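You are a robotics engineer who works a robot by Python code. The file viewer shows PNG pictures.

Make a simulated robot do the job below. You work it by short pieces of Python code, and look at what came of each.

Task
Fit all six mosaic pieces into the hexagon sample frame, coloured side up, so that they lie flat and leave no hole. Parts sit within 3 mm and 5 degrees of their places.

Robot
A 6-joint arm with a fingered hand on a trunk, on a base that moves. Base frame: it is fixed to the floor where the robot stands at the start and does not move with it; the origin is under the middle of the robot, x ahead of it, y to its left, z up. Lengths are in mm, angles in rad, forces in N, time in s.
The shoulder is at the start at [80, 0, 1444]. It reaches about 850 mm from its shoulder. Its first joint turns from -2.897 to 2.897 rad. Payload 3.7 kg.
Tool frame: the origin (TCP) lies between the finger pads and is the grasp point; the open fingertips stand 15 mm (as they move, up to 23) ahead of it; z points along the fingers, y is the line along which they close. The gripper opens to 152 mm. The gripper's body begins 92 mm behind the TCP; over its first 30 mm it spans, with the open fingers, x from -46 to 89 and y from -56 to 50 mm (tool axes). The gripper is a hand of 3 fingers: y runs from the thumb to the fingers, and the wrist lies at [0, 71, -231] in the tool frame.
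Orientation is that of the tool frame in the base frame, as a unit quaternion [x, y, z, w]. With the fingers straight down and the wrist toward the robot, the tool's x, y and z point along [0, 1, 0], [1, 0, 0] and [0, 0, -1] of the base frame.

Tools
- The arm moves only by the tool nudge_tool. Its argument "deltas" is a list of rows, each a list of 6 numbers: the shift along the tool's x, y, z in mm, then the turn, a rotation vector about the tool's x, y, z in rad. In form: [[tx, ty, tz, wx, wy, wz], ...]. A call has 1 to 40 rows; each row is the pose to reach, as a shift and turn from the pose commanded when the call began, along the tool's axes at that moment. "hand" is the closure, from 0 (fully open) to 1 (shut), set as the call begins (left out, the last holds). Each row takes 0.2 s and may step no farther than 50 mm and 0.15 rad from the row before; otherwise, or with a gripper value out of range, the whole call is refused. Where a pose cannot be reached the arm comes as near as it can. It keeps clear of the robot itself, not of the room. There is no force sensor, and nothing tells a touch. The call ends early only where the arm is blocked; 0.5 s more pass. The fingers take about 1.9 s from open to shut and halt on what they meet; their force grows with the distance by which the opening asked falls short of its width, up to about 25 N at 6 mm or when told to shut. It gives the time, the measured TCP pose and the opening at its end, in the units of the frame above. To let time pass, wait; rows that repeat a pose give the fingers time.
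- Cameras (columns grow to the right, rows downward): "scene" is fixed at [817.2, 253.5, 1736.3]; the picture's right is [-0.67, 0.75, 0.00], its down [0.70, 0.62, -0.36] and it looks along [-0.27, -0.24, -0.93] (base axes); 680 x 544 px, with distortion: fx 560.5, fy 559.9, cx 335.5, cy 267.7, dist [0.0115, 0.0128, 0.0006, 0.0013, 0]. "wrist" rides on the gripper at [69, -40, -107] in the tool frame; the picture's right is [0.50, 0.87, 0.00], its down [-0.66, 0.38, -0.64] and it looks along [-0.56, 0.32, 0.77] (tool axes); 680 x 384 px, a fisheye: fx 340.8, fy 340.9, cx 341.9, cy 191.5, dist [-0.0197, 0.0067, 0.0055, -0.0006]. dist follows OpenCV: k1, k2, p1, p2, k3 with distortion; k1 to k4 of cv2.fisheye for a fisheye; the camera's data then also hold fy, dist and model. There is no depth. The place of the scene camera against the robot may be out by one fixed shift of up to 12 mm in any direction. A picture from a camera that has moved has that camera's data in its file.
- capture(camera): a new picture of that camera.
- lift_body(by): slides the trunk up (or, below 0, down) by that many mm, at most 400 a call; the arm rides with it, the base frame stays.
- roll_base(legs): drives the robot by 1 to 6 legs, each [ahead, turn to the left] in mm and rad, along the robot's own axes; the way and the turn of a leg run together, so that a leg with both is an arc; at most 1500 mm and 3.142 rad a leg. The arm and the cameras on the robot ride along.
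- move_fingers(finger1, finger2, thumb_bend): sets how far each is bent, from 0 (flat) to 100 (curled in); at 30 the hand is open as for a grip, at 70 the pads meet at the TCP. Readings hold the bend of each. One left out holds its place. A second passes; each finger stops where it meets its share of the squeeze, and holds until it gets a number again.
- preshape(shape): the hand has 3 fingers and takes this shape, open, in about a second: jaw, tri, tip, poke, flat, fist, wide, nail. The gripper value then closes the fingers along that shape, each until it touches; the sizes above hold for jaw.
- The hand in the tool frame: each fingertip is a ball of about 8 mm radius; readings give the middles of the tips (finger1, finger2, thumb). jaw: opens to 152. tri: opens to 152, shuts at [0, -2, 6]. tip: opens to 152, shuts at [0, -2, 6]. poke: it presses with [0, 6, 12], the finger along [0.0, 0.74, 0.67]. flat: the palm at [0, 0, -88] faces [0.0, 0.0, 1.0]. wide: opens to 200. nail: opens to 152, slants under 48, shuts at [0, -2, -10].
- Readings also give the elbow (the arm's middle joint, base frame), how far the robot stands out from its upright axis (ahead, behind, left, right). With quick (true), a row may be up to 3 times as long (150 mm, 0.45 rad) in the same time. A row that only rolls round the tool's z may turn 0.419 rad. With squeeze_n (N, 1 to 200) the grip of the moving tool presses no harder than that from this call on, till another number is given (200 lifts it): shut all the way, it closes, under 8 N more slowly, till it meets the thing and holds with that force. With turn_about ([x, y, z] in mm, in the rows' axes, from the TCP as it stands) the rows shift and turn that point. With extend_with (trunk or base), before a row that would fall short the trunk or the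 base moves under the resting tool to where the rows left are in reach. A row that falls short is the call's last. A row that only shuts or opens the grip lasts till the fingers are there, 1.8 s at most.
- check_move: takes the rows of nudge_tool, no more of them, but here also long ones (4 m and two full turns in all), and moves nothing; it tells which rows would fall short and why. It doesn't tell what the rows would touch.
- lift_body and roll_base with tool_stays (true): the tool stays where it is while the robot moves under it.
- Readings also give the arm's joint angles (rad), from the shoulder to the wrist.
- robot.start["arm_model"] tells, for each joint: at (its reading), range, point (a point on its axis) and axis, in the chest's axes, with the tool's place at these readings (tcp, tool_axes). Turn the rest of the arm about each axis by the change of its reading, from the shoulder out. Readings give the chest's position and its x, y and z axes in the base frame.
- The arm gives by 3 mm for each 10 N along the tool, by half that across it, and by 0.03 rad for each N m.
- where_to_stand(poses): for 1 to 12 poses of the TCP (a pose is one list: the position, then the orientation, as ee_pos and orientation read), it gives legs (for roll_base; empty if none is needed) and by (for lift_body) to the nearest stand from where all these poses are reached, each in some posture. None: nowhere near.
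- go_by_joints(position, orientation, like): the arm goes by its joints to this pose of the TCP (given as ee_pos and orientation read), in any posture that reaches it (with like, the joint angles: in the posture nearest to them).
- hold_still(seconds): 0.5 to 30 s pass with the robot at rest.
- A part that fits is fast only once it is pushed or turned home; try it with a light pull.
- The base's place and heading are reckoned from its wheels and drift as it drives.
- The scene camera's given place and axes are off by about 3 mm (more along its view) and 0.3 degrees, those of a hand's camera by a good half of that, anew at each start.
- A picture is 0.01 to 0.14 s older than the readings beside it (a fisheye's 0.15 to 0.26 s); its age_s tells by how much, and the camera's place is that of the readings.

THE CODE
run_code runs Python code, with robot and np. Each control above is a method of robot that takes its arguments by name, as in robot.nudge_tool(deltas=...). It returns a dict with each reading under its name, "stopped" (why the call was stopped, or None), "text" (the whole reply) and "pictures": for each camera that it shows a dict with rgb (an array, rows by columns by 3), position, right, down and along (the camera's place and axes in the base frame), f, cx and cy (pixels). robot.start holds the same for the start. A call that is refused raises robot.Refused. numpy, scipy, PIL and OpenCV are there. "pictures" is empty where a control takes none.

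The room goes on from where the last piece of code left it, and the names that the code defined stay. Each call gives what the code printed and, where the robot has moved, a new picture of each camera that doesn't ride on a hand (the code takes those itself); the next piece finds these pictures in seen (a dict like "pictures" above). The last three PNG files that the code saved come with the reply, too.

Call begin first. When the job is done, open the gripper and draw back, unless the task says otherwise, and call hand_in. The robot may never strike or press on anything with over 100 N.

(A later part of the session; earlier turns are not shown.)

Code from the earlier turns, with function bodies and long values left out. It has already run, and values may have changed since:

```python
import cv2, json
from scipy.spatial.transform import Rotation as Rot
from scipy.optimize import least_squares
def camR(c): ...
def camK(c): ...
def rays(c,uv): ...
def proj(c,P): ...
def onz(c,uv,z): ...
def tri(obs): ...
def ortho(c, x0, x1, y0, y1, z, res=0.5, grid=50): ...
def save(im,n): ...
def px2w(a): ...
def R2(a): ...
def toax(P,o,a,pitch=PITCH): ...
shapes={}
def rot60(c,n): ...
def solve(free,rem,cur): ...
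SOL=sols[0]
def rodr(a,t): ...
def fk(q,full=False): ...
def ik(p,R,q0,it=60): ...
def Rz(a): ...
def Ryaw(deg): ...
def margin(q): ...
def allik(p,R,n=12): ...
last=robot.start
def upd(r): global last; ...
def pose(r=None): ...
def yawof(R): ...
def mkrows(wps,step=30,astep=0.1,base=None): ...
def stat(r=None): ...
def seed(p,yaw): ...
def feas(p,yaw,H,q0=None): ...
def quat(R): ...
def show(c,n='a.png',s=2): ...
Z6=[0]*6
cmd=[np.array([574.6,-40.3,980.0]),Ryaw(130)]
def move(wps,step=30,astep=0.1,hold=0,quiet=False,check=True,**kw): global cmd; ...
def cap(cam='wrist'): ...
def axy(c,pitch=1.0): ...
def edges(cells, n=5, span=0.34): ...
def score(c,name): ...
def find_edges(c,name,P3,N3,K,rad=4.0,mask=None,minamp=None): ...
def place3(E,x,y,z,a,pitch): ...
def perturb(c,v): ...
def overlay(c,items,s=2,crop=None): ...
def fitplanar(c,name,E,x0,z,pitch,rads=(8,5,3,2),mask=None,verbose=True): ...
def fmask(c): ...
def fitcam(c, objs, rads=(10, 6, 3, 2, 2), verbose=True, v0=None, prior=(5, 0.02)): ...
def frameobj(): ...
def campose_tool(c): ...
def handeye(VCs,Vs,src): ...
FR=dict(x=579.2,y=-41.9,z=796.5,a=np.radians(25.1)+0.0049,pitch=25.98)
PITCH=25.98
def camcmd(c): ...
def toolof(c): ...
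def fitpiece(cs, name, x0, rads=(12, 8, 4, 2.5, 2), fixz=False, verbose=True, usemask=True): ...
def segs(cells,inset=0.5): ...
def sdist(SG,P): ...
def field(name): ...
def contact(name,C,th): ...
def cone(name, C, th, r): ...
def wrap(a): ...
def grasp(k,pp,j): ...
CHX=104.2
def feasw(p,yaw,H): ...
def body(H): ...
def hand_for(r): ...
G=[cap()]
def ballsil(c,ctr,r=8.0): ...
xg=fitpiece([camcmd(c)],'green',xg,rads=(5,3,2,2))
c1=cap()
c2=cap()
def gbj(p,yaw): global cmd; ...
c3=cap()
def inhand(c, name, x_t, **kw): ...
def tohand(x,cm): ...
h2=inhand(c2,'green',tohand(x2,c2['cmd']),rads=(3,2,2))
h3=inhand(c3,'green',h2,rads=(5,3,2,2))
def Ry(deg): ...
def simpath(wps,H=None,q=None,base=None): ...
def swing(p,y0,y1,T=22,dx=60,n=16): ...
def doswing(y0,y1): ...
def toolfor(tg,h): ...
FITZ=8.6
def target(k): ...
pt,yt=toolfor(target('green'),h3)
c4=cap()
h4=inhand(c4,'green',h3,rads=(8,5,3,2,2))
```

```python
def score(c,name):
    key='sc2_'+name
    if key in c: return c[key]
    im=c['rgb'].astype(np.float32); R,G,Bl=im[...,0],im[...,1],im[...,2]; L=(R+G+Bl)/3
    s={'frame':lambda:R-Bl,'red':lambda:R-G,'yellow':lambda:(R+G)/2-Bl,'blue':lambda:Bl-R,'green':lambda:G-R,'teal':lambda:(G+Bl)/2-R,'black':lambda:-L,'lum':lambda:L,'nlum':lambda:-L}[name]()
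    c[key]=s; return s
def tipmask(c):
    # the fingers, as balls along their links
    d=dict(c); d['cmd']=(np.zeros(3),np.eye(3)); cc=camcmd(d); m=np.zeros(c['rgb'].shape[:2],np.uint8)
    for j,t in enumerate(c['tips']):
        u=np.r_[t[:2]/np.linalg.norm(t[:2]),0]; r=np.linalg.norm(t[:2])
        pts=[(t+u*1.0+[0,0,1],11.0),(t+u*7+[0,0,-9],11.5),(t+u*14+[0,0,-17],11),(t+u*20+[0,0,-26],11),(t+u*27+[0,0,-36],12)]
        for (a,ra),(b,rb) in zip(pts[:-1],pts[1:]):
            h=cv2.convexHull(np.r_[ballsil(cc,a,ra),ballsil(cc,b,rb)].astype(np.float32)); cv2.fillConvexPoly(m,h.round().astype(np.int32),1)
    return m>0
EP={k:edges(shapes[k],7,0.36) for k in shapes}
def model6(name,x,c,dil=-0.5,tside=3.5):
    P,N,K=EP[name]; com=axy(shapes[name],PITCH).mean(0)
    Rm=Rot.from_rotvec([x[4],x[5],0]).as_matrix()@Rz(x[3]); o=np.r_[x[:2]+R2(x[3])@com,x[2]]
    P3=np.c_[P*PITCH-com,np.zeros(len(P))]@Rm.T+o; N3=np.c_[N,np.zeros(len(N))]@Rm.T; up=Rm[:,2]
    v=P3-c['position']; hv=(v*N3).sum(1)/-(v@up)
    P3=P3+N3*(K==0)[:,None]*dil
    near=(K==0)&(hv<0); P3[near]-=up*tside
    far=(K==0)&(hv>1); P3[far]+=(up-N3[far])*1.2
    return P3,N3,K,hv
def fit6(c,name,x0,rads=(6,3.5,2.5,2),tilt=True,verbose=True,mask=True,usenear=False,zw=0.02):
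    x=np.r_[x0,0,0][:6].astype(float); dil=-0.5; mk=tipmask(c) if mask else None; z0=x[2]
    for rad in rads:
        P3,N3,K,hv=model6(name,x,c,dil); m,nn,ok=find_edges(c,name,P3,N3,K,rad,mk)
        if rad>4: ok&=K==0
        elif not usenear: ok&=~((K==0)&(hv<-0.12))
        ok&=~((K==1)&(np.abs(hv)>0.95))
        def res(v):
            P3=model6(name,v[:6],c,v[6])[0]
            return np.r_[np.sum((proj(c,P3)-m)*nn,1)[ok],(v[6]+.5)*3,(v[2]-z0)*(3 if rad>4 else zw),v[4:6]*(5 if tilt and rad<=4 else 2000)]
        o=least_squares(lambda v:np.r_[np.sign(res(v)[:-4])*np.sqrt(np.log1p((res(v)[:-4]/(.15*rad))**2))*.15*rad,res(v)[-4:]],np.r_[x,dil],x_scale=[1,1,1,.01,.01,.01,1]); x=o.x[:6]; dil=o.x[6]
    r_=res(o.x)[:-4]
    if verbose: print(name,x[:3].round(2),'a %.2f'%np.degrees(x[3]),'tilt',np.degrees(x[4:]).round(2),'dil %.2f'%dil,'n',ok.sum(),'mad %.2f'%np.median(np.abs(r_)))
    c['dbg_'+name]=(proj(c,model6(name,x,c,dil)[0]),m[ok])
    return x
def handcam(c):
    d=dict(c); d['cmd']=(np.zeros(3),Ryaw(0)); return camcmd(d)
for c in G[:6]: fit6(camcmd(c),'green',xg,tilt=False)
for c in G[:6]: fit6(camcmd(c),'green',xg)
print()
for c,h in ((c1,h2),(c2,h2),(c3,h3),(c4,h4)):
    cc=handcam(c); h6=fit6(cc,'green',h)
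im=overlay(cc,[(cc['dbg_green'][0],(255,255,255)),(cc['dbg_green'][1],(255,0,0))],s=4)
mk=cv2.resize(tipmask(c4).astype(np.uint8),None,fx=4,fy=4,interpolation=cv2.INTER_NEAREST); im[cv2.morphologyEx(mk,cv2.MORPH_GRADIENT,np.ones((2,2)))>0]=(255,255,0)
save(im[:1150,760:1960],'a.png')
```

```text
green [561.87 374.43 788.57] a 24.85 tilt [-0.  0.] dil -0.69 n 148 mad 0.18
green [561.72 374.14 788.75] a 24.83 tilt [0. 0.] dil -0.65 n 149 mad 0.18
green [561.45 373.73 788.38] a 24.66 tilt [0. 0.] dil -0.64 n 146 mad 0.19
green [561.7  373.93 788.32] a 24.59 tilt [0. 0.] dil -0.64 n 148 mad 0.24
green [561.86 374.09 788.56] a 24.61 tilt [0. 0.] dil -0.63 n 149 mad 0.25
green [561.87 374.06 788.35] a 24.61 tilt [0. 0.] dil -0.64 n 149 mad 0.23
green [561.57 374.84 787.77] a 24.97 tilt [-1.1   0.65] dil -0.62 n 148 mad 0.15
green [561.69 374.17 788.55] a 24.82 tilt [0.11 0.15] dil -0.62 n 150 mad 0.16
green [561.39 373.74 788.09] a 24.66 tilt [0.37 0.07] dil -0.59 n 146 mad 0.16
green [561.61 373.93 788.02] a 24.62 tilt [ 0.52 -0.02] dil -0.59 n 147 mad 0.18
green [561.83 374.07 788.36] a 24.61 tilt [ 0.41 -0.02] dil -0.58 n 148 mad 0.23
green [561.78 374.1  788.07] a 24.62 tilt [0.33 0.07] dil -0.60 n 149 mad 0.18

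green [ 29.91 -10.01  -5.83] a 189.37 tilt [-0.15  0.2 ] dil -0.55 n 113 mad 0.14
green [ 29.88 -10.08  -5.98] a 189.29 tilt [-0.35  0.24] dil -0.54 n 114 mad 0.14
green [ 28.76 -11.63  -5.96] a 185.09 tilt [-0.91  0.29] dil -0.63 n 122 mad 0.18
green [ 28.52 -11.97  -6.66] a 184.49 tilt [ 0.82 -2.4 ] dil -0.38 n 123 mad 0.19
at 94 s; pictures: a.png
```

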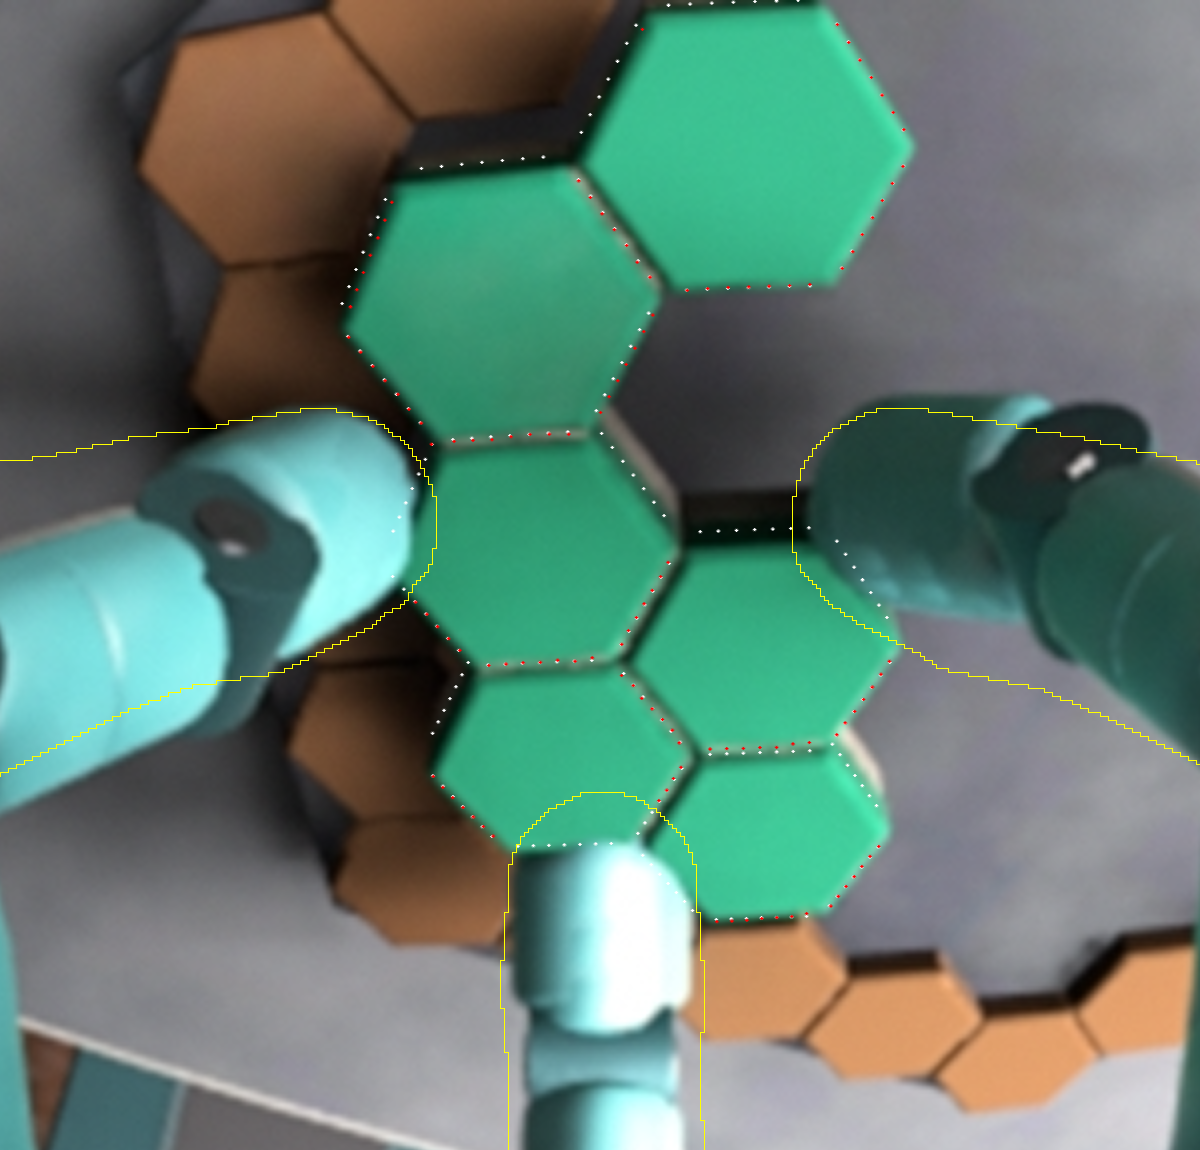

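```python
def comof(k): return axy(shapes[k],PITCH).mean(0)
def x2T(k,x):
    x=np.r_[x,0,0][:6]; T=np.eye(4); T[:3,:3]=Rot.from_rotvec([x[4],x[5],0]).as_matrix()@Rz(x[3]); T[:3,3]=np.r_[x[:2]+R2(x[3])@comof(k),x[2]]; return T
def T2x(k,T):
    up=T[:3,2]; w=np.cross([0,0,1.],up); n=np.linalg.norm(w); w=w/max(n,1e-12)*np.arcsin(min(n,1))
    M=Rot.from_rotvec(-w).as_matrix()@T[:3,:3]; a=np.arctan2(M[1,0],M[0,0])
    return np.r_[T[:2,3]-R2(a)@comof(k),T[2,3],a,w[:2]]
def TT(p,R): T=np.eye(4); T[:3,:3]=R; T[:3,3]=p; return T
inv=np.linalg.inv
def cellmask(c,k,x,grow=2.5):
    m=np.zeros(c['rgb'].shape[:2],np.uint8); T=x2T(k,x); t=np.radians(30+60*np.arange(6))
    for ce in axy(shapes[k],PITCH)-comof(k):
        h=ce+(15+grow)*np.c_[np.cos(t),np.sin(t)]; P=np.r_[np.c_[h,np.full(6,1.2)],np.c_[h,np.full(6,-9)]]@T[:3,:3].T+T[:3,3]
        cv2.fillConvexPoly(m,cv2.convexHull(proj(c,P).astype(np.float32)).round().astype(np.int32),1)
    return m>0
PLACED={}; VLAST=np.zeros(6)
def framecam(c,held=None,verbose=True,rads=(6,3,2,2)):
    global VLAST
    d=camcmd(c); m=fmask(c)|tipmask(c)
    if held: m=m|cellmask(handcam(c),*held)
    for k,x in PLACED.items(): m=m|cellmask(d,k,x,1.0)
    d['fm']=m
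    return fitcam(d,[frameobj()],rads=rads,verbose=verbose,prior=(3,0.01))
def relerr(k,T):
    Tg=x2T(k,target(k)); e=T[:3,3]-Tg[:3,3]; w=Rot.from_matrix(T[:3,:3]@Tg[:3,:3].T).as_rotvec()
    return e,np.degrees(w)
HH=None
def look(k,tilt=True,verbose=True):
    global HH,CL,TPW,CF
    CL=c=cap(); hc=handcam(c); HH=fit6(hc,k,HH,tilt=tilt,verbose=verbose)
    CF=cf=framecam(c,(k,HH),verbose)
    TPW=TT(cf['position'],camR(cf))@inv(TT(hc['position'],camR(hc)))@x2T(k,HH)
    e,w=relerr(k,TPW); print('  >> piece off its place',e.round(2),'deg',w.round(2),'w',last['gripper_width'])
    c['hc']=hc; return e,w
def servo(k,off,tiltgain=1.0,step=6,**kw):
    Tg=x2T(k,target(k)); Tg[:3,3]+=off; Tc=TPW.copy()
    x=T2x(k,Tc); x[4:]*=tiltgain; Tc=x2T(k,x)
    Tn=Tg@inv(Tc)@TT(*cmd)
    return move([(Tn[:3,3],Tn[:3,:3])],step=step,astep=0.05,hold=2,**kw)
def dbg(k,n='a.png',s=2):
    items=[(proj(CF,frameobj()[1]),(255,255,0)),(CL['hc']['dbg_'+k][1],(255,0,0))]
    save(overlay(CL,items,s),n)
def inward(k):
    v=np.array([FR['x'],FR['y']])-x2T(k,target(k))[:2,3]; return v/np.linalg.norm(v)
HH=h6; look('green')
servo('green',np.r_[inward('green')*0.5,8]); look('green')
servo('green',np.r_[inward('green')*0.5,6]); look('green'); dbg('green')
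```

```text
green [ 28.55 -11.99  -6.7 ] a 184.49 tilt [ 0.76 -2.37] dil -0.38 n 122 mad 0.19
dv [-0.75  0.11 -0.03] [ 0.0024 -0.0038  0.0068] dil [-0.25] n [289] mad 0.20
  >> piece off its place [-0.32 -0.17 16.8 ] deg [-2.32 -0.59 -0.38] w 46.0
t 95.6 cmd [553.1  13.3 816.3] yaw -99.5 err [-0.4  0.8  0.5] [-0.004 -0.003 -0.005] w 45.5 H 1429.3 q [0.18, 0.22, 0.0, 1.26, 0.74, -1.52, 1.51] stop None
green [ 28.97 -12.15  -7.64] a 184.56 tilt [-0.3  -1.67] dil -0.23 n 123 mad 0.22
dv [-0.55  0.63  0.04] [-0.0029 -0.0041  0.0001] dil [-0.24] n [299] mad 0.22
  >> piece off its place [-0.09 -0.47  7.23] deg [ 0.56  0.93 -0.28] w 45.5
t 96.7 cmd [553.2  13.3 814.9] yaw -99.2 err [0.1 1.3 0.5] [ 0.001 -0.003 -0.004] w 45.4 H 1429.3 q [0.18, 0.2, 0.0, 1.28, 0.73, -1.51, 1.5] stop None
green [ 28.79 -12.06  -7.21] a 184.53 tilt [ 0.62 -1.52] dil -0.32 n 123 mad 0.20
dv [-1.47  1.37 -0.08] [-0.0011 -0.0053  0.0042] dil [-0.25] n [303] mad 0.22
  >> piece off its place [-0.42  0.34  6.21] deg [ 0.11 -1.    0.19] w 45.4
at 97 s; pictures: scene, a.png
```

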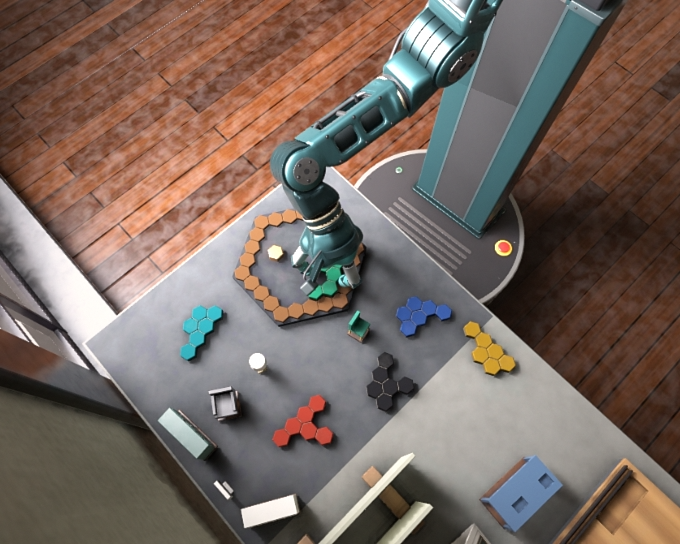

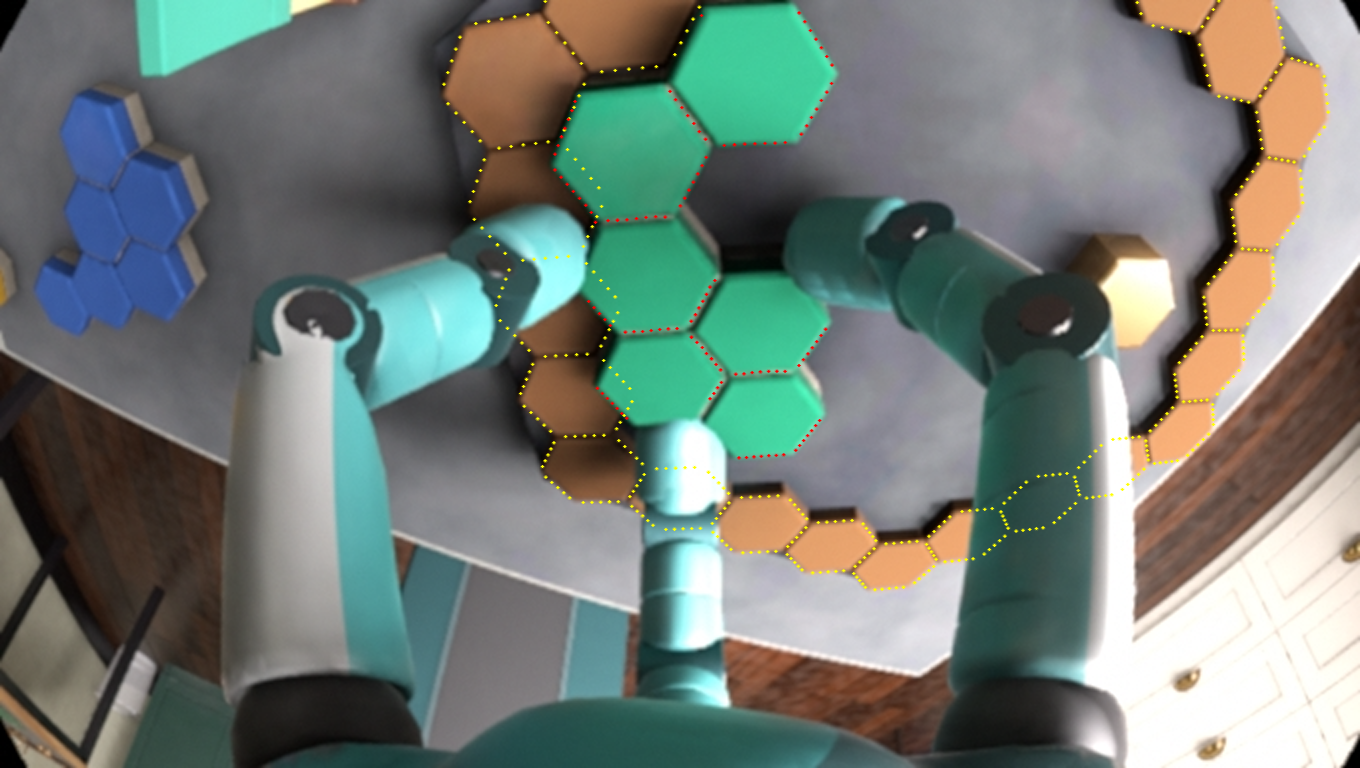

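```python
def fit6(c,name,x0,rads=(6,3.5,2.5,2),tilt=True,verbose=True,mask=True,usenear=False,zw=0.02,dw=12,tw=15,extramask=None):
    x=np.r_[x0,0,0][:6].astype(float); dil=-0.55; mk=tipmask(c) if mask else None; z0=x[2]; t0=x[4:].copy() if tilt else np.zeros(2)
    if extramask is not None: mk=extramask if mk is None else mk|extramask
    for rad in rads:
        P3,N3,K,hv=model6(name,x,c,dil); m,nn,ok=find_edges(c,name,P3,N3,K,rad,mk)
        if rad>4: ok&=K==0
        elif not usenear: ok&=~((K==0)&(hv<-0.12))
        ok&=~((K==1)&(np.abs(hv)>0.95))
        def res(v):
            P3=model6(name,v[:6],c,v[6])[0]
            return np.r_[np.sum((proj(c,P3)-m)*nn,1)[ok],(v[6]+.55)*dw,(v[2]-z0)*(max(3,zw) if rad>4 else zw),(v[4:6]-t0)*(tw if tilt and rad<=4 else 2000)]
        def rob(v):
            r_=res(v); f=.18*rad; r_[:-4]=np.sign(r_[:-4])*np.sqrt(np.log1p((r_[:-4]/f)**2))*f; return r_
        o=least_squares(rob,np.r_[x,dil],x_scale=[1,1,1,.01,.01,.01,1]); x=o.x[:6]; dil=o.x[6]
    r_=res(o.x)[:-4]
    if verbose: print(name,x[:3].round(2),'a %.2f'%np.degrees(x[3]),'tilt',np.degrees(x[4:]).round(2),'dil %.2f'%dil,'n',ok.sum(),'mad %.2f'%np.median(np.abs(r_)))
    c['dbg_'+name]=(proj(c,model6(name,x,c,dil)[0]),m[ok])
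    return x
look('green')
servo('green',np.r_[inward('green')*0.7,4.8],tiltgain=0.5); look('green')
servo('green',np.r_[inward('green')*0.5,2.5],tiltgain=0.3); look('green'); dbg('green')
```

```text
green [ 28.65 -11.94  -6.61] a 184.45 tilt [ 1.   -1.44] dil -0.51 n 127 mad 0.25
dv [-1.48  1.39 -0.08] [-0.0012 -0.0054  0.0041] dil [-0.25] n [302] mad 0.22
  >> piece off its place [-0.24  0.42  6.8 ] deg [ 0.11 -1.4   0.11] w 45.4
t 97.8 cmd [553.7  12.2 813. ] yaw -99.3 err [0.7 1.3 1.4] [ 0.005 -0.001  0.002] w 45.5 H 1429.4 q [0.18, 0.22, 0.0, 1.26, 0.73, -1.52, 1.5] stop None
green [ 28.6  -11.95  -6.73] a 184.46 tilt [ 0.67 -1.  ] dil -0.51 n 127 mad 0.22
dv [-1.07  1.36  1.35] [ 0.0031 -0.0055  0.0064] dil [-0.25] n [301] mad 0.20
  >> piece off its place [ 0.64 -0.31  5.98] deg [ 0.79 -0.44  0.13] w 45.5
t 98.9 cmd [553.2  12.1 809.5] yaw -99.4 err [0.1 2.7 4.6] [ 0.015 -0.008 -0.004] w 46.5 H 1428.6 q [0.18, 0.22, 0.0, 1.25, 0.74, -1.51, 1.5] stop None
green [ 28.7  -11.89  -6.41] a 184.42 tilt [ 0.74 -0.42] dil -0.51 n 127 mad 0.20
dv [-0.85  0.34  4.46] [ 0.0124 -0.0074  0.0012] dil [-0.25] n [299] mad 0.20
  >> piece off its place [ 0.48 -0.25  5.58] deg [ 1.65 -0.59 -0.34] w 46.5
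at 99 s; pictures: scene, a.png
```

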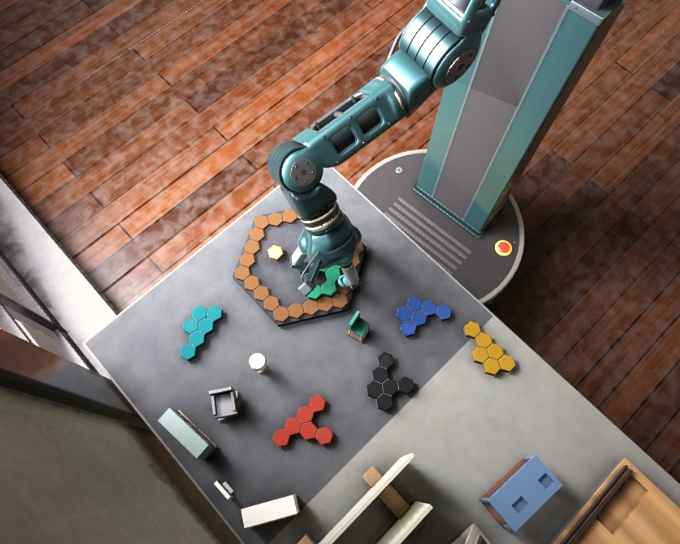

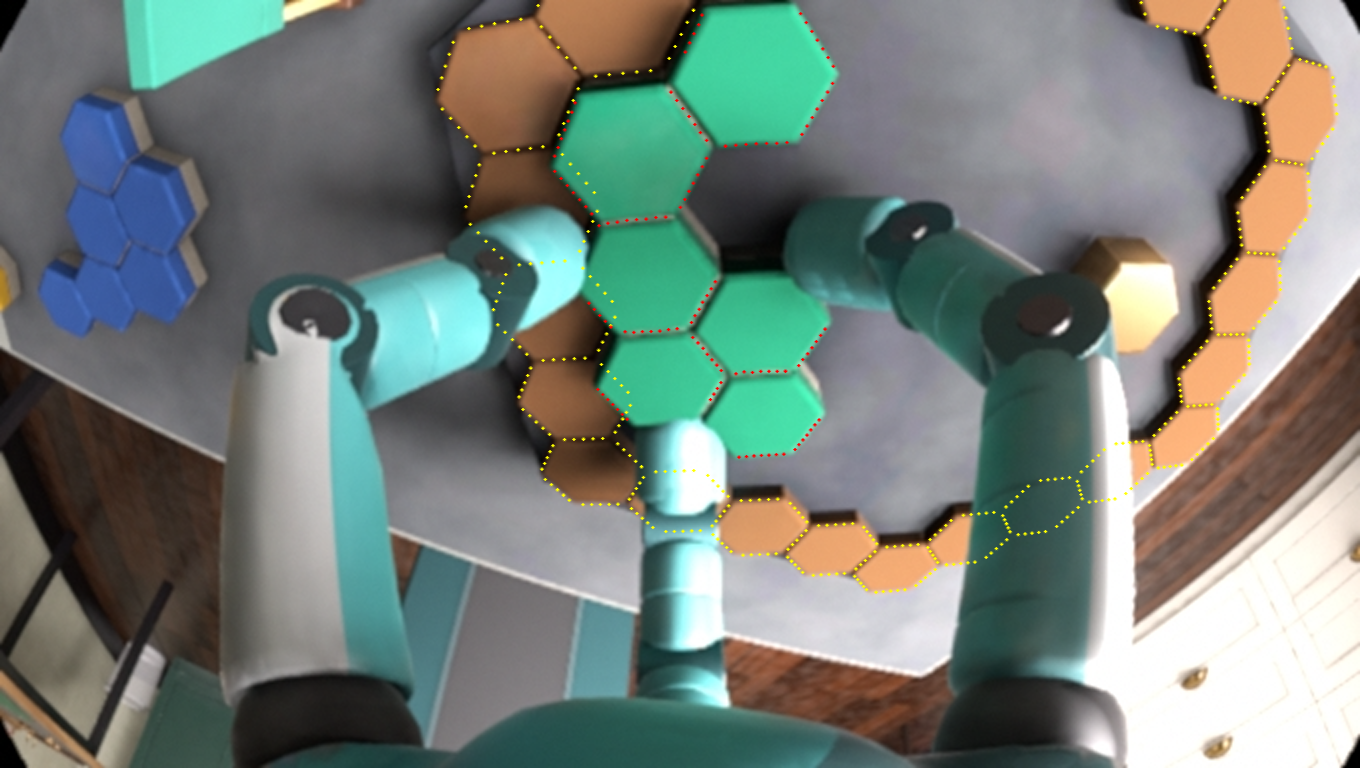

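```python
FITZ=10.8
move([(cmd[0]+[0,0,3.3],cmd[1])],hold=2); e,w=look('green')
```

```text
t 100.0 cmd [553.2  12.1 812.8] yaw -99.4 err [0.1 2.7 1.7] [ 0.009 -0.003 -0.006] w 46.6 H 1429.0 q [0.18, 0.22, 0.0, 1.25, 0.73, -1.51, 1.51] stop None
green [ 28.62 -11.91  -6.51] a 184.38 tilt [ 0.71 -0.62] dil -0.52 n 127 mad 0.24
dv [-0.48  0.8   1.11] [ 0.0065 -0.004  -0.0003] dil [-0.25] n [300] mad 0.21
  >> piece off its place [ 0.43 -0.31  3.6 ] deg [ 1.12 -0.33 -0.47] w 46.6
at 100 s; pictures: scene
```

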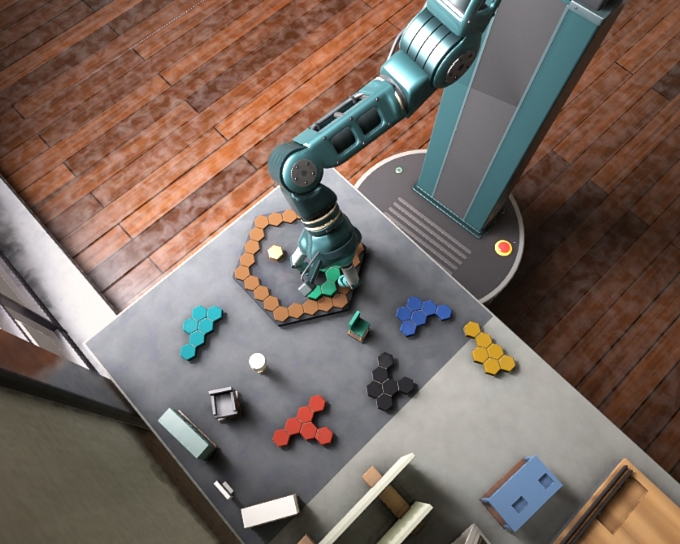

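```python
def survey(k,x0=None,fixz=False):
    global CL,CF
    CL=c=cap(); x0=target(k) if x0 is None else x0
    old=PLACED.get(k); PLACED[k]=x0; CF=cf=framecam(c)
    cf['tips']=c['tips']; x=fit6(cf,k,x0,rads=(8,5,3,2),tilt=not fixz,zw=30 if fixz else 0.02); PLACED[k]=x
    e,w=relerr(k,x2T(k,x)); print('  >>',k,'off its place',e.round(2),'deg',w.round(2)); return x
move([(cmd[0]+[0,0,0.8],cmd[1])],hold=1)
move([(cmd[0],cmd[1])],hold=4,hand=hand_for(38))
survey('green'); show(CL,'a.png')
move([(cmd[0]+[0,0,25],Ryaw(yawof(cmd[1])))],step=8,hold=2)
survey('green'); show(CL,'b.png')
```

```text
t 100.9 cmd [553.2  12.1 813.6] yaw -99.4 err [-0.3  1.2  1.2] [ 0.005 -0.001 -0.005] w 47.0 H 1429.0 q [0.18, 0.22, 0.0, 1.26, 0.73, -1.51, 1.51] stop None
t 103.2 cmd [553.2  12.1 813.6] yaw -99.4 err [0.4 2.3 0.2] [ 0.005 -0.001 -0.007] w 59.8 H 1429.0 q [0.18, 0.22, 0.0, 1.25, 0.73, -1.51, 1.51] stop None
dv [-0.36  1.35  0.46] [ 0.0055 -0.0032  0.0003] dil [-0.25] n [302] mad 0.19
green [535.93 -13.67 803.83] a 84.88 tilt [-0.25 -0.03] dil -0.53 n 151 mad 0.30
  >> green off its place [-0.29 -1.54  0.53] deg [-0.25 -0.03 -0.5 ]
t 104.6 cmd [553.2  12.1 838.6] yaw -99.4 err [-0.6  1.6  0.5] [ 0.008  0.001 -0.005] w 60.3 H 1428.4 q [0.16, 0.19, 0.0, 1.4, 0.71, -1.58, 1.59] stop None
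dv [-0.51  0.17 -0.18] [ 0.0064 -0.0016 -0.0006] dil [-0.17] n [299] mad 0.22
green [535.98 -13.71 804.02] a 84.90 tilt [-0.15 -0.03] dil -0.54 n 145 mad 0.16
  >> green off its place [-0.25 -1.57  0.72] deg [-0.15 -0.03 -0.48]
at 105 s; pictures: scene, a.png, b.png
```

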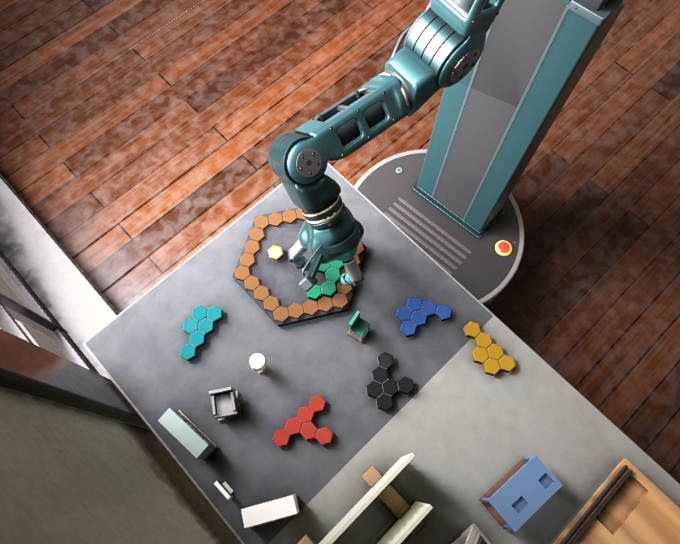

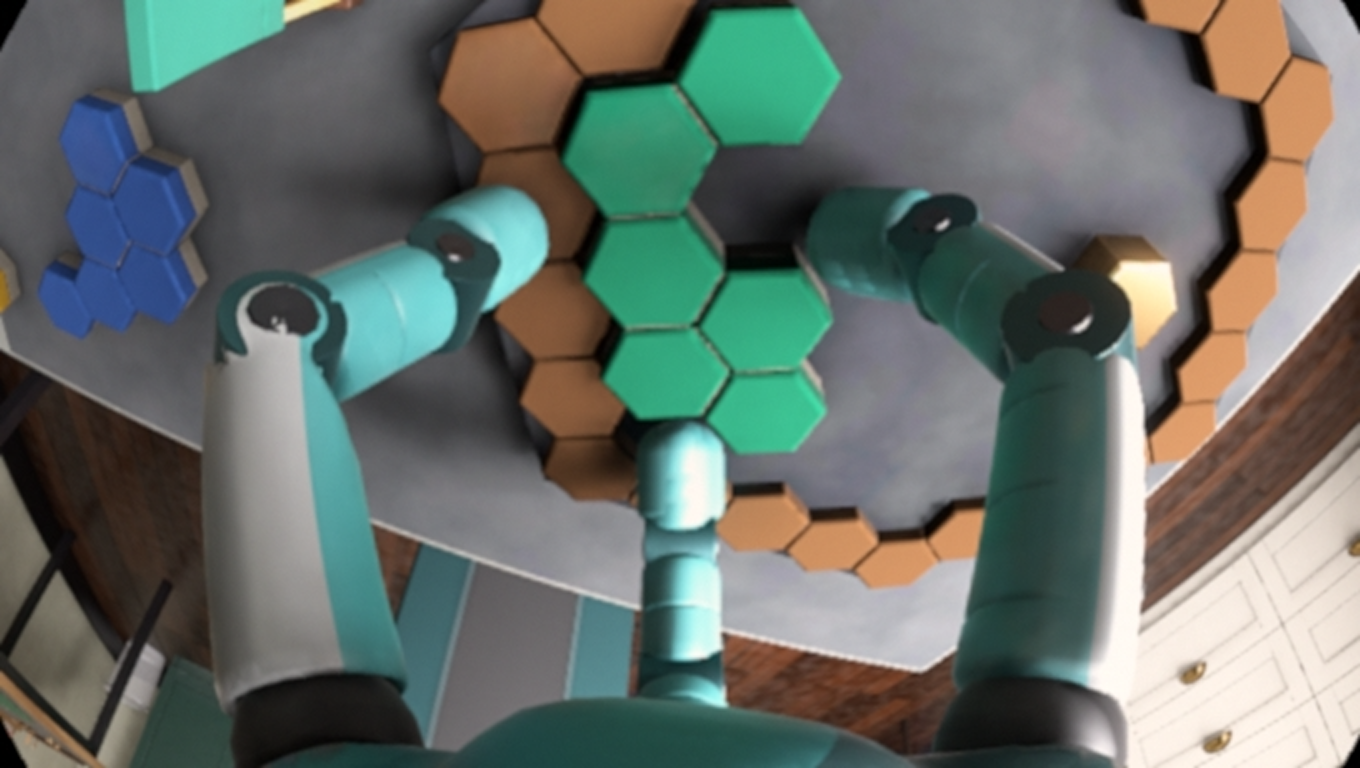

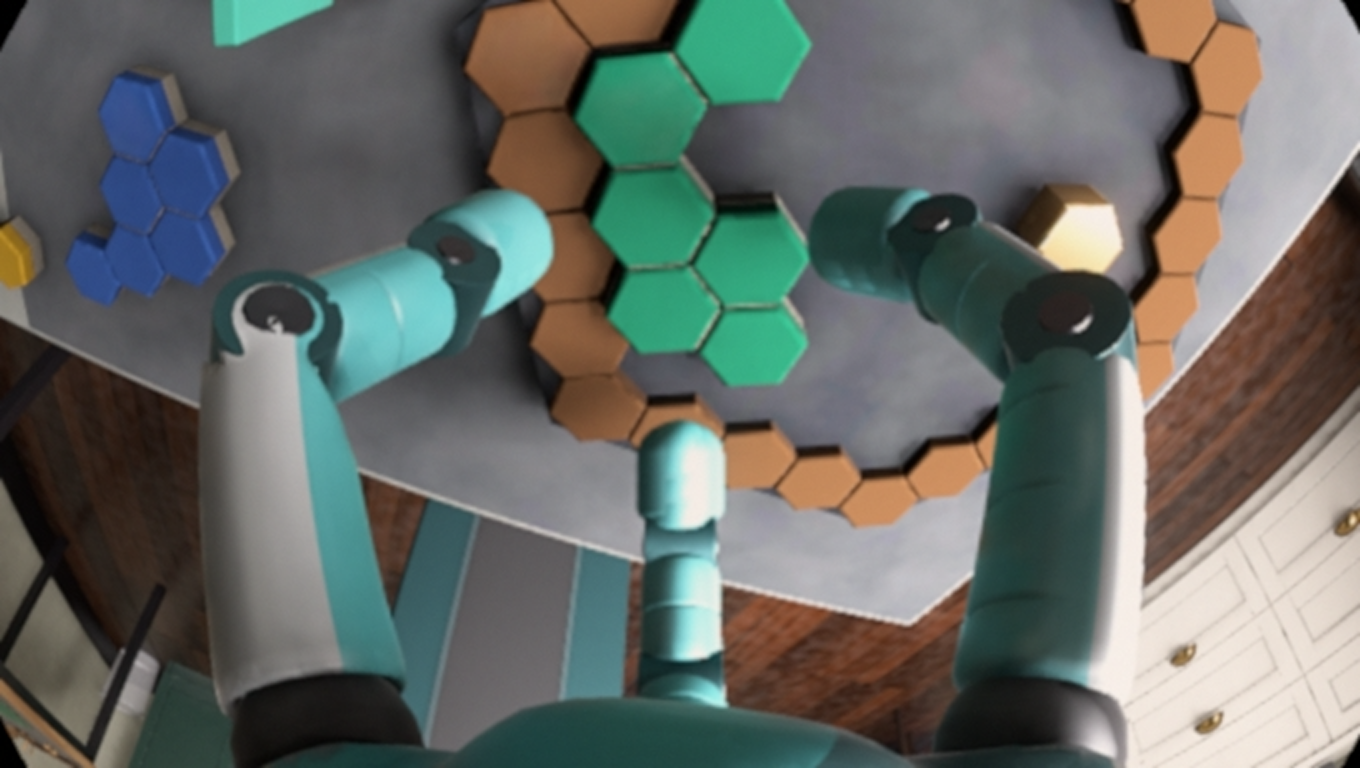

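```python
FITZ=11.4; LTIP=16.5
pc,yc=grasp('green',PLACED['green'],2); print(pc,yc)
u=np.array([np.cos(np.radians(85.4)),np.sin(np.radians(85.4))])
move([((*pc,830),Ryaw(-102)),((*pc,814.3),Ryaw(-102))],step=8,hold=2)
survey('green',PLACED['green'],True); print(toolof(CF)[0].round(1))
move([((*(pc+u*2),814.3),Ryaw(-102))],hold=2,hand=hand_for(35))
for d in (5,7,8.5,10):
    move([((*(pc+u*d),814.3),Ryaw(-102))],step=2,hold=2); x=survey('green',PLACED['green'],True); print(toolof(CF)[0].round(1),last['fingertips'])
    if relerr('green',x2T('green',x))[0][:2]@u>-0.1: break
show(CL)
```

```text
[553.22538178  10.83708826] -105.59836708952525
t 105.9 cmd [553.2  10.8 814.3] yaw -102.0 err [-0.   0.9  0.7] [ 0.005 -0.009 -0.001] w 60.3 H 1428.4 q [0.16, 0.19, 0.0, 1.3, 0.7, -1.48, 1.56] stop None
dv [-1.89  1.61  0.7 ] [-0.0007 -0.008   0.0042] dil [-0.27] n [295] mad 0.20
green [535.99 -13.71 804.01] a 84.92 tilt [-0. -0.] dil -0.57 n 152 mad 0.25
  >> green off its place [-0.24 -1.56  0.11] deg [-0.   -0.   -0.46]
[552.3  12.  814.4]
t 107.0 cmd [553.4  12.8 814.3] yaw -102.0 err [-0.2  1.5  1. ] [ 0.005 -0.009 -0.001] w 53.2 H 1428.5 q [0.16, 0.19, 0.0, 1.31, 0.7, -1.47, 1.56] stop None
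t 107.9 cmd [553.6  15.8 814.3] yaw -102.0 err [-1.   0.7  0.9] [ 0.005 -0.009 -0.001] w 53.7 H 1428.4 q [0.15, 0.19, 0.0, 1.31, 0.7, -1.47, 1.57] stop None
dv [-1.47  1.34  0.88] [-0.001  -0.0088  0.0036] dil [-0.23] n [305] mad 0.22
green [535.51 -11.76 804.01] a 83.64 tilt [-0. -0.] dil -0.57 n 145 mad 0.24
  >> green off its place [-0.15 -0.25  0.11] deg [-0.   -0.   -1.74]
[553.2  16.8 814.5] [[31.1, 18.3, 6.8], [-30.9, 17.2, 5.2], [-0.1, -35.8, 5.6]]
t 109.0 cmd [553.8  17.8 814.3] yaw -102.0 err [-1.4  0.4  0.8] [ 0.005 -0.009 -0.001] w 54.8 H 1428.4 q [0.14, 0.19, 0.0, 1.31, 0.7, -1.46, 1.57] stop None
dv [-1.47  1.24  0.95] [-0.0005 -0.0088  0.0037] dil [-0.22] n [306] mad 0.21
green [535.56 -11.77 804.01] a 83.67 tilt [-0. -0.] dil -0.56 n 147 mad 0.25
  >> green off its place [-0.12 -0.25  0.11] deg [-0.   -0.   -1.71]
[553.4  18.7 814.6] [[31.1, 17.7, 6.6], [-30.9, 17.2, 5.2], [-0.1, -35.8, 5.6]]
t 109.7 cmd [553.9  19.3 814.3] yaw -102.0 err [0.4 1.1 1.7] [ 0.003 -0.008 -0.001] w 54.8 H 1428.4 q [0.14, 0.19, 0.0, 1.31, 0.7, -1.46, 1.57] stop None
dv [-1.42  0.7   1.11] [-0.0013 -0.0092  0.0034] dil [-0.22] n [306] mad 0.21
green [535.56 -11.72 804.01] a 83.64 tilt [-0.  0.] dil -0.57 n 147 mad 0.22
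  >> green off its place [-0.1  -0.22  0.11] deg [-0.    0.   -1.74]
[553.6  19.6 814.7] [[30.9, 18.5, 6.7], [-30.9, 17.2, 5.2], [-0.1, -35.8, 5.6]]
t 110.6 cmd [554.   20.8 814.3] yaw -102.0 err [0.1 0.9 0.6] [ 0.003 -0.008 -0.001] w 54.7 H 1428.4 q [0.14, 0.19, 0.0, 1.31, 0.7, -1.46, 1.58] stop None
dv [-1.37  0.33  1.17] [-0.0013 -0.0086  0.0043] dil [-0.23] n [311] mad 0.21
green [535.55 -11.66 804.01] a 83.65 tilt [-0. -0.] dil -0.56 n 134 mad 0.22
  >> green off its place [-0.12 -0.15  0.11] deg [-0.   -0.   -1.74]
[553.7  20.7 814.8] [[30.7, 18.2, 5.9], [-30.9, 17.2, 5.2], [-0.1, -35.8, 5.6]]
at 111 s; pictures: scene, a.png
```

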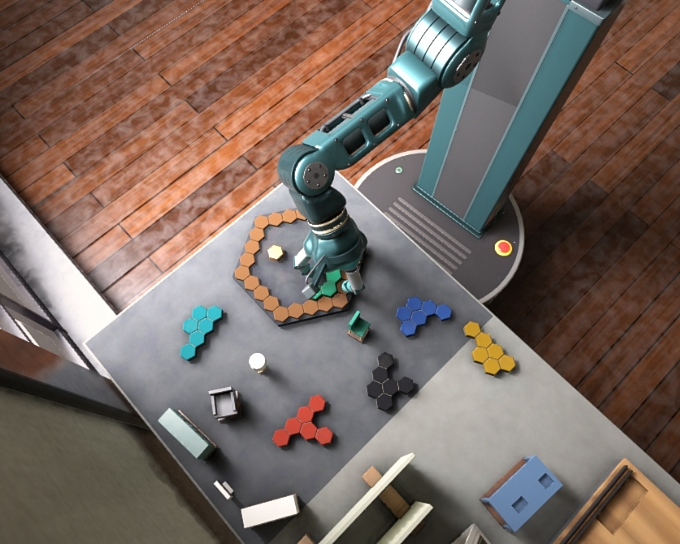

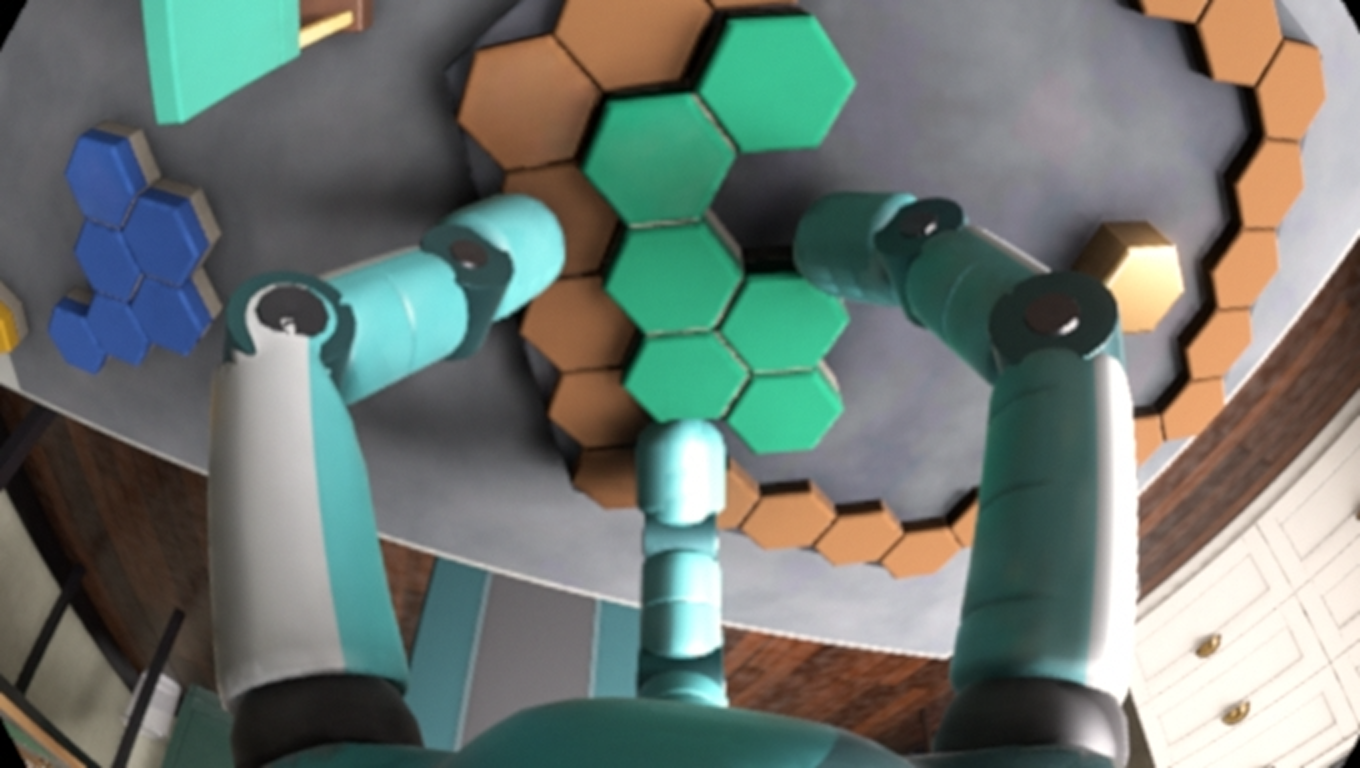

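```python
def fw(x,y): return np.array([FR['x'],FR['y']])+R2(FR['a'])@np.array([x,y],float)
def ud(deg): return np.array([np.cos(np.radians(deg)),np.sin(np.radians(deg))])
move([((*(pc+u*3),814.3),Ryaw(-102))],step=4,hold=1,hand=hand_for(39))
move([((*(pc+u*3),835),Ryaw(-102))],step=10)
survey('green',PLACED['green'],True)
yw=-92; rr=18; u2=ud(115.4); p0=fw(26,38)-rr*ud(yw+180)
move([((*p0,835),Ryaw(yw))],hold=4,hand=hand_for(rr))
move([((*p0,812.5),Ryaw(yw))],step=6,hold=2)
x=survey('green',PLACED['green'],True); print(toolof(CF)[0].round(1)); show(CL,'a.png')
for d in (3,5,6.5,8):
    move([((*(p0+u2*d),812.5),Ryaw(yw))],step=2,hold=2); x=survey('green',PLACED['green'],True); print((toolof(CF)[0]-cmd[0]).round(1),last['fingertips'])
    if abs(relerr('green',x2T('green',x))[1][2])<0.5: break
show(CL,'b.png')
```

```text
t 111.4 cmd [553.5  13.8 814.3] yaw -102.0 err [-0.4 -0.   0.2] [ 0.003 -0.006 -0.001] w 61.5 H 1428.4 q [0.16, 0.19, 0.0, 1.31, 0.7, -1.47, 1.56] stop None
t 112.4 cmd [553.5  13.8 835. ] yaw -102.0 err [-0.5  1.2  1.9] [ 0.003 -0.006 -0.001] w 61.9 H 1428.4 q [0.15, 0.18, 0.0, 1.4, 0.7, -1.53, 1.62] stop None
dv [-1.34  1.93  0.07] [-0.002  -0.0092  0.0034] dil [-0.21] n [293] mad 0.19
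green [535.22 -11.88 804.01] a 83.10 tilt [ 0. -0.] dil -0.55 n 150 mad 0.20
  >> green off its place [-0.21 -0.65  0.11] deg [ 0.   -0.   -2.28]
t 114.1 cmd [585.8 -14.4 835. ] yaw -92.0 err [-0.7  0.4  0.7] [-0.002 -0.004 -0.001] w 20.8 H 1428.4 q [0.21, 0.35, 0.0, 1.16, 0.69, -1.62, 1.39] stop None
t 115.4 cmd [585.8 -14.4 812.5] yaw -92.0 err [-0.4  0.2  0.7] [-0.002 -0.004 -0.001] w 18.5 H 1428.4 q [0.21, 0.36, 0.0, 1.04, 0.69, -1.55, 1.33] stop None
dv [-1.72  1.59  0.17] [-0.0005 -0.0031  0.004 ] dil [-0.17] n [326] mad 0.22
green [535.01 -11.69 804.01] a 82.93 tilt [ 0. -0.] dil -0.56 n 91 mad 0.26
  >> green off its place [-0.35 -0.55  0.11] deg [ 0.   -0.   -2.45]
[584.5 -13.2 812.5]
t 116.3 cmd [584.5 -11.7 812.5] yaw -92.0 err [-0.2  1.4  0.7] [-0.002 -0.004 -0.001] w 19.8 H 1428.4 q [0.2, 0.36, 0.0, 1.04, 0.69, -1.55, 1.33] stop None
dv [-0.77  0.71  0.62] [-0.001  -0.0056  0.0042] dil [-0.21] n [331] mad 0.21
green [535.59 -11.55 804.01] a 84.34 tilt [ 0. -0.] dil -0.56 n 85 mad 0.25
  >> green off its place [-0.38  0.31  0.11] deg [ 0.   -0.   -1.04]
[-0.   0.3  0.3] [[14.6, 8.6, 5.7], [-14.9, 9.3, 6.1], [-0.4, -18.0, 5.7]]
t 117.0 cmd [583.6  -9.9 812.5] yaw -92.0 err [1.3 0.1 1.7] [-0.002 -0.006 -0.001] w 18.9 H 1429.3 q [0.2, 0.36, 0.0, 1.05, 0.69, -1.54, 1.34] stop None
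dv [0.2  0.16 0.53] [-0.0019 -0.006   0.0045] dil [-0.18] n [330] mad 0.22
green [535.89 -11.42 804.01] a 85.20 tilt [-0. -0.] dil -0.54 n 81 mad 0.29
  >> green off its place [-0.46  0.88  0.11] deg [-0.   -0.   -0.18]
[ 1.  -0.4  0.2] [[14.6, 8.6, 5.7], [-16.3, 9.1, 5.7], [-0.4, -18.0, 5.7]]
at 117 s; pictures: scene, a.png, b.png
```

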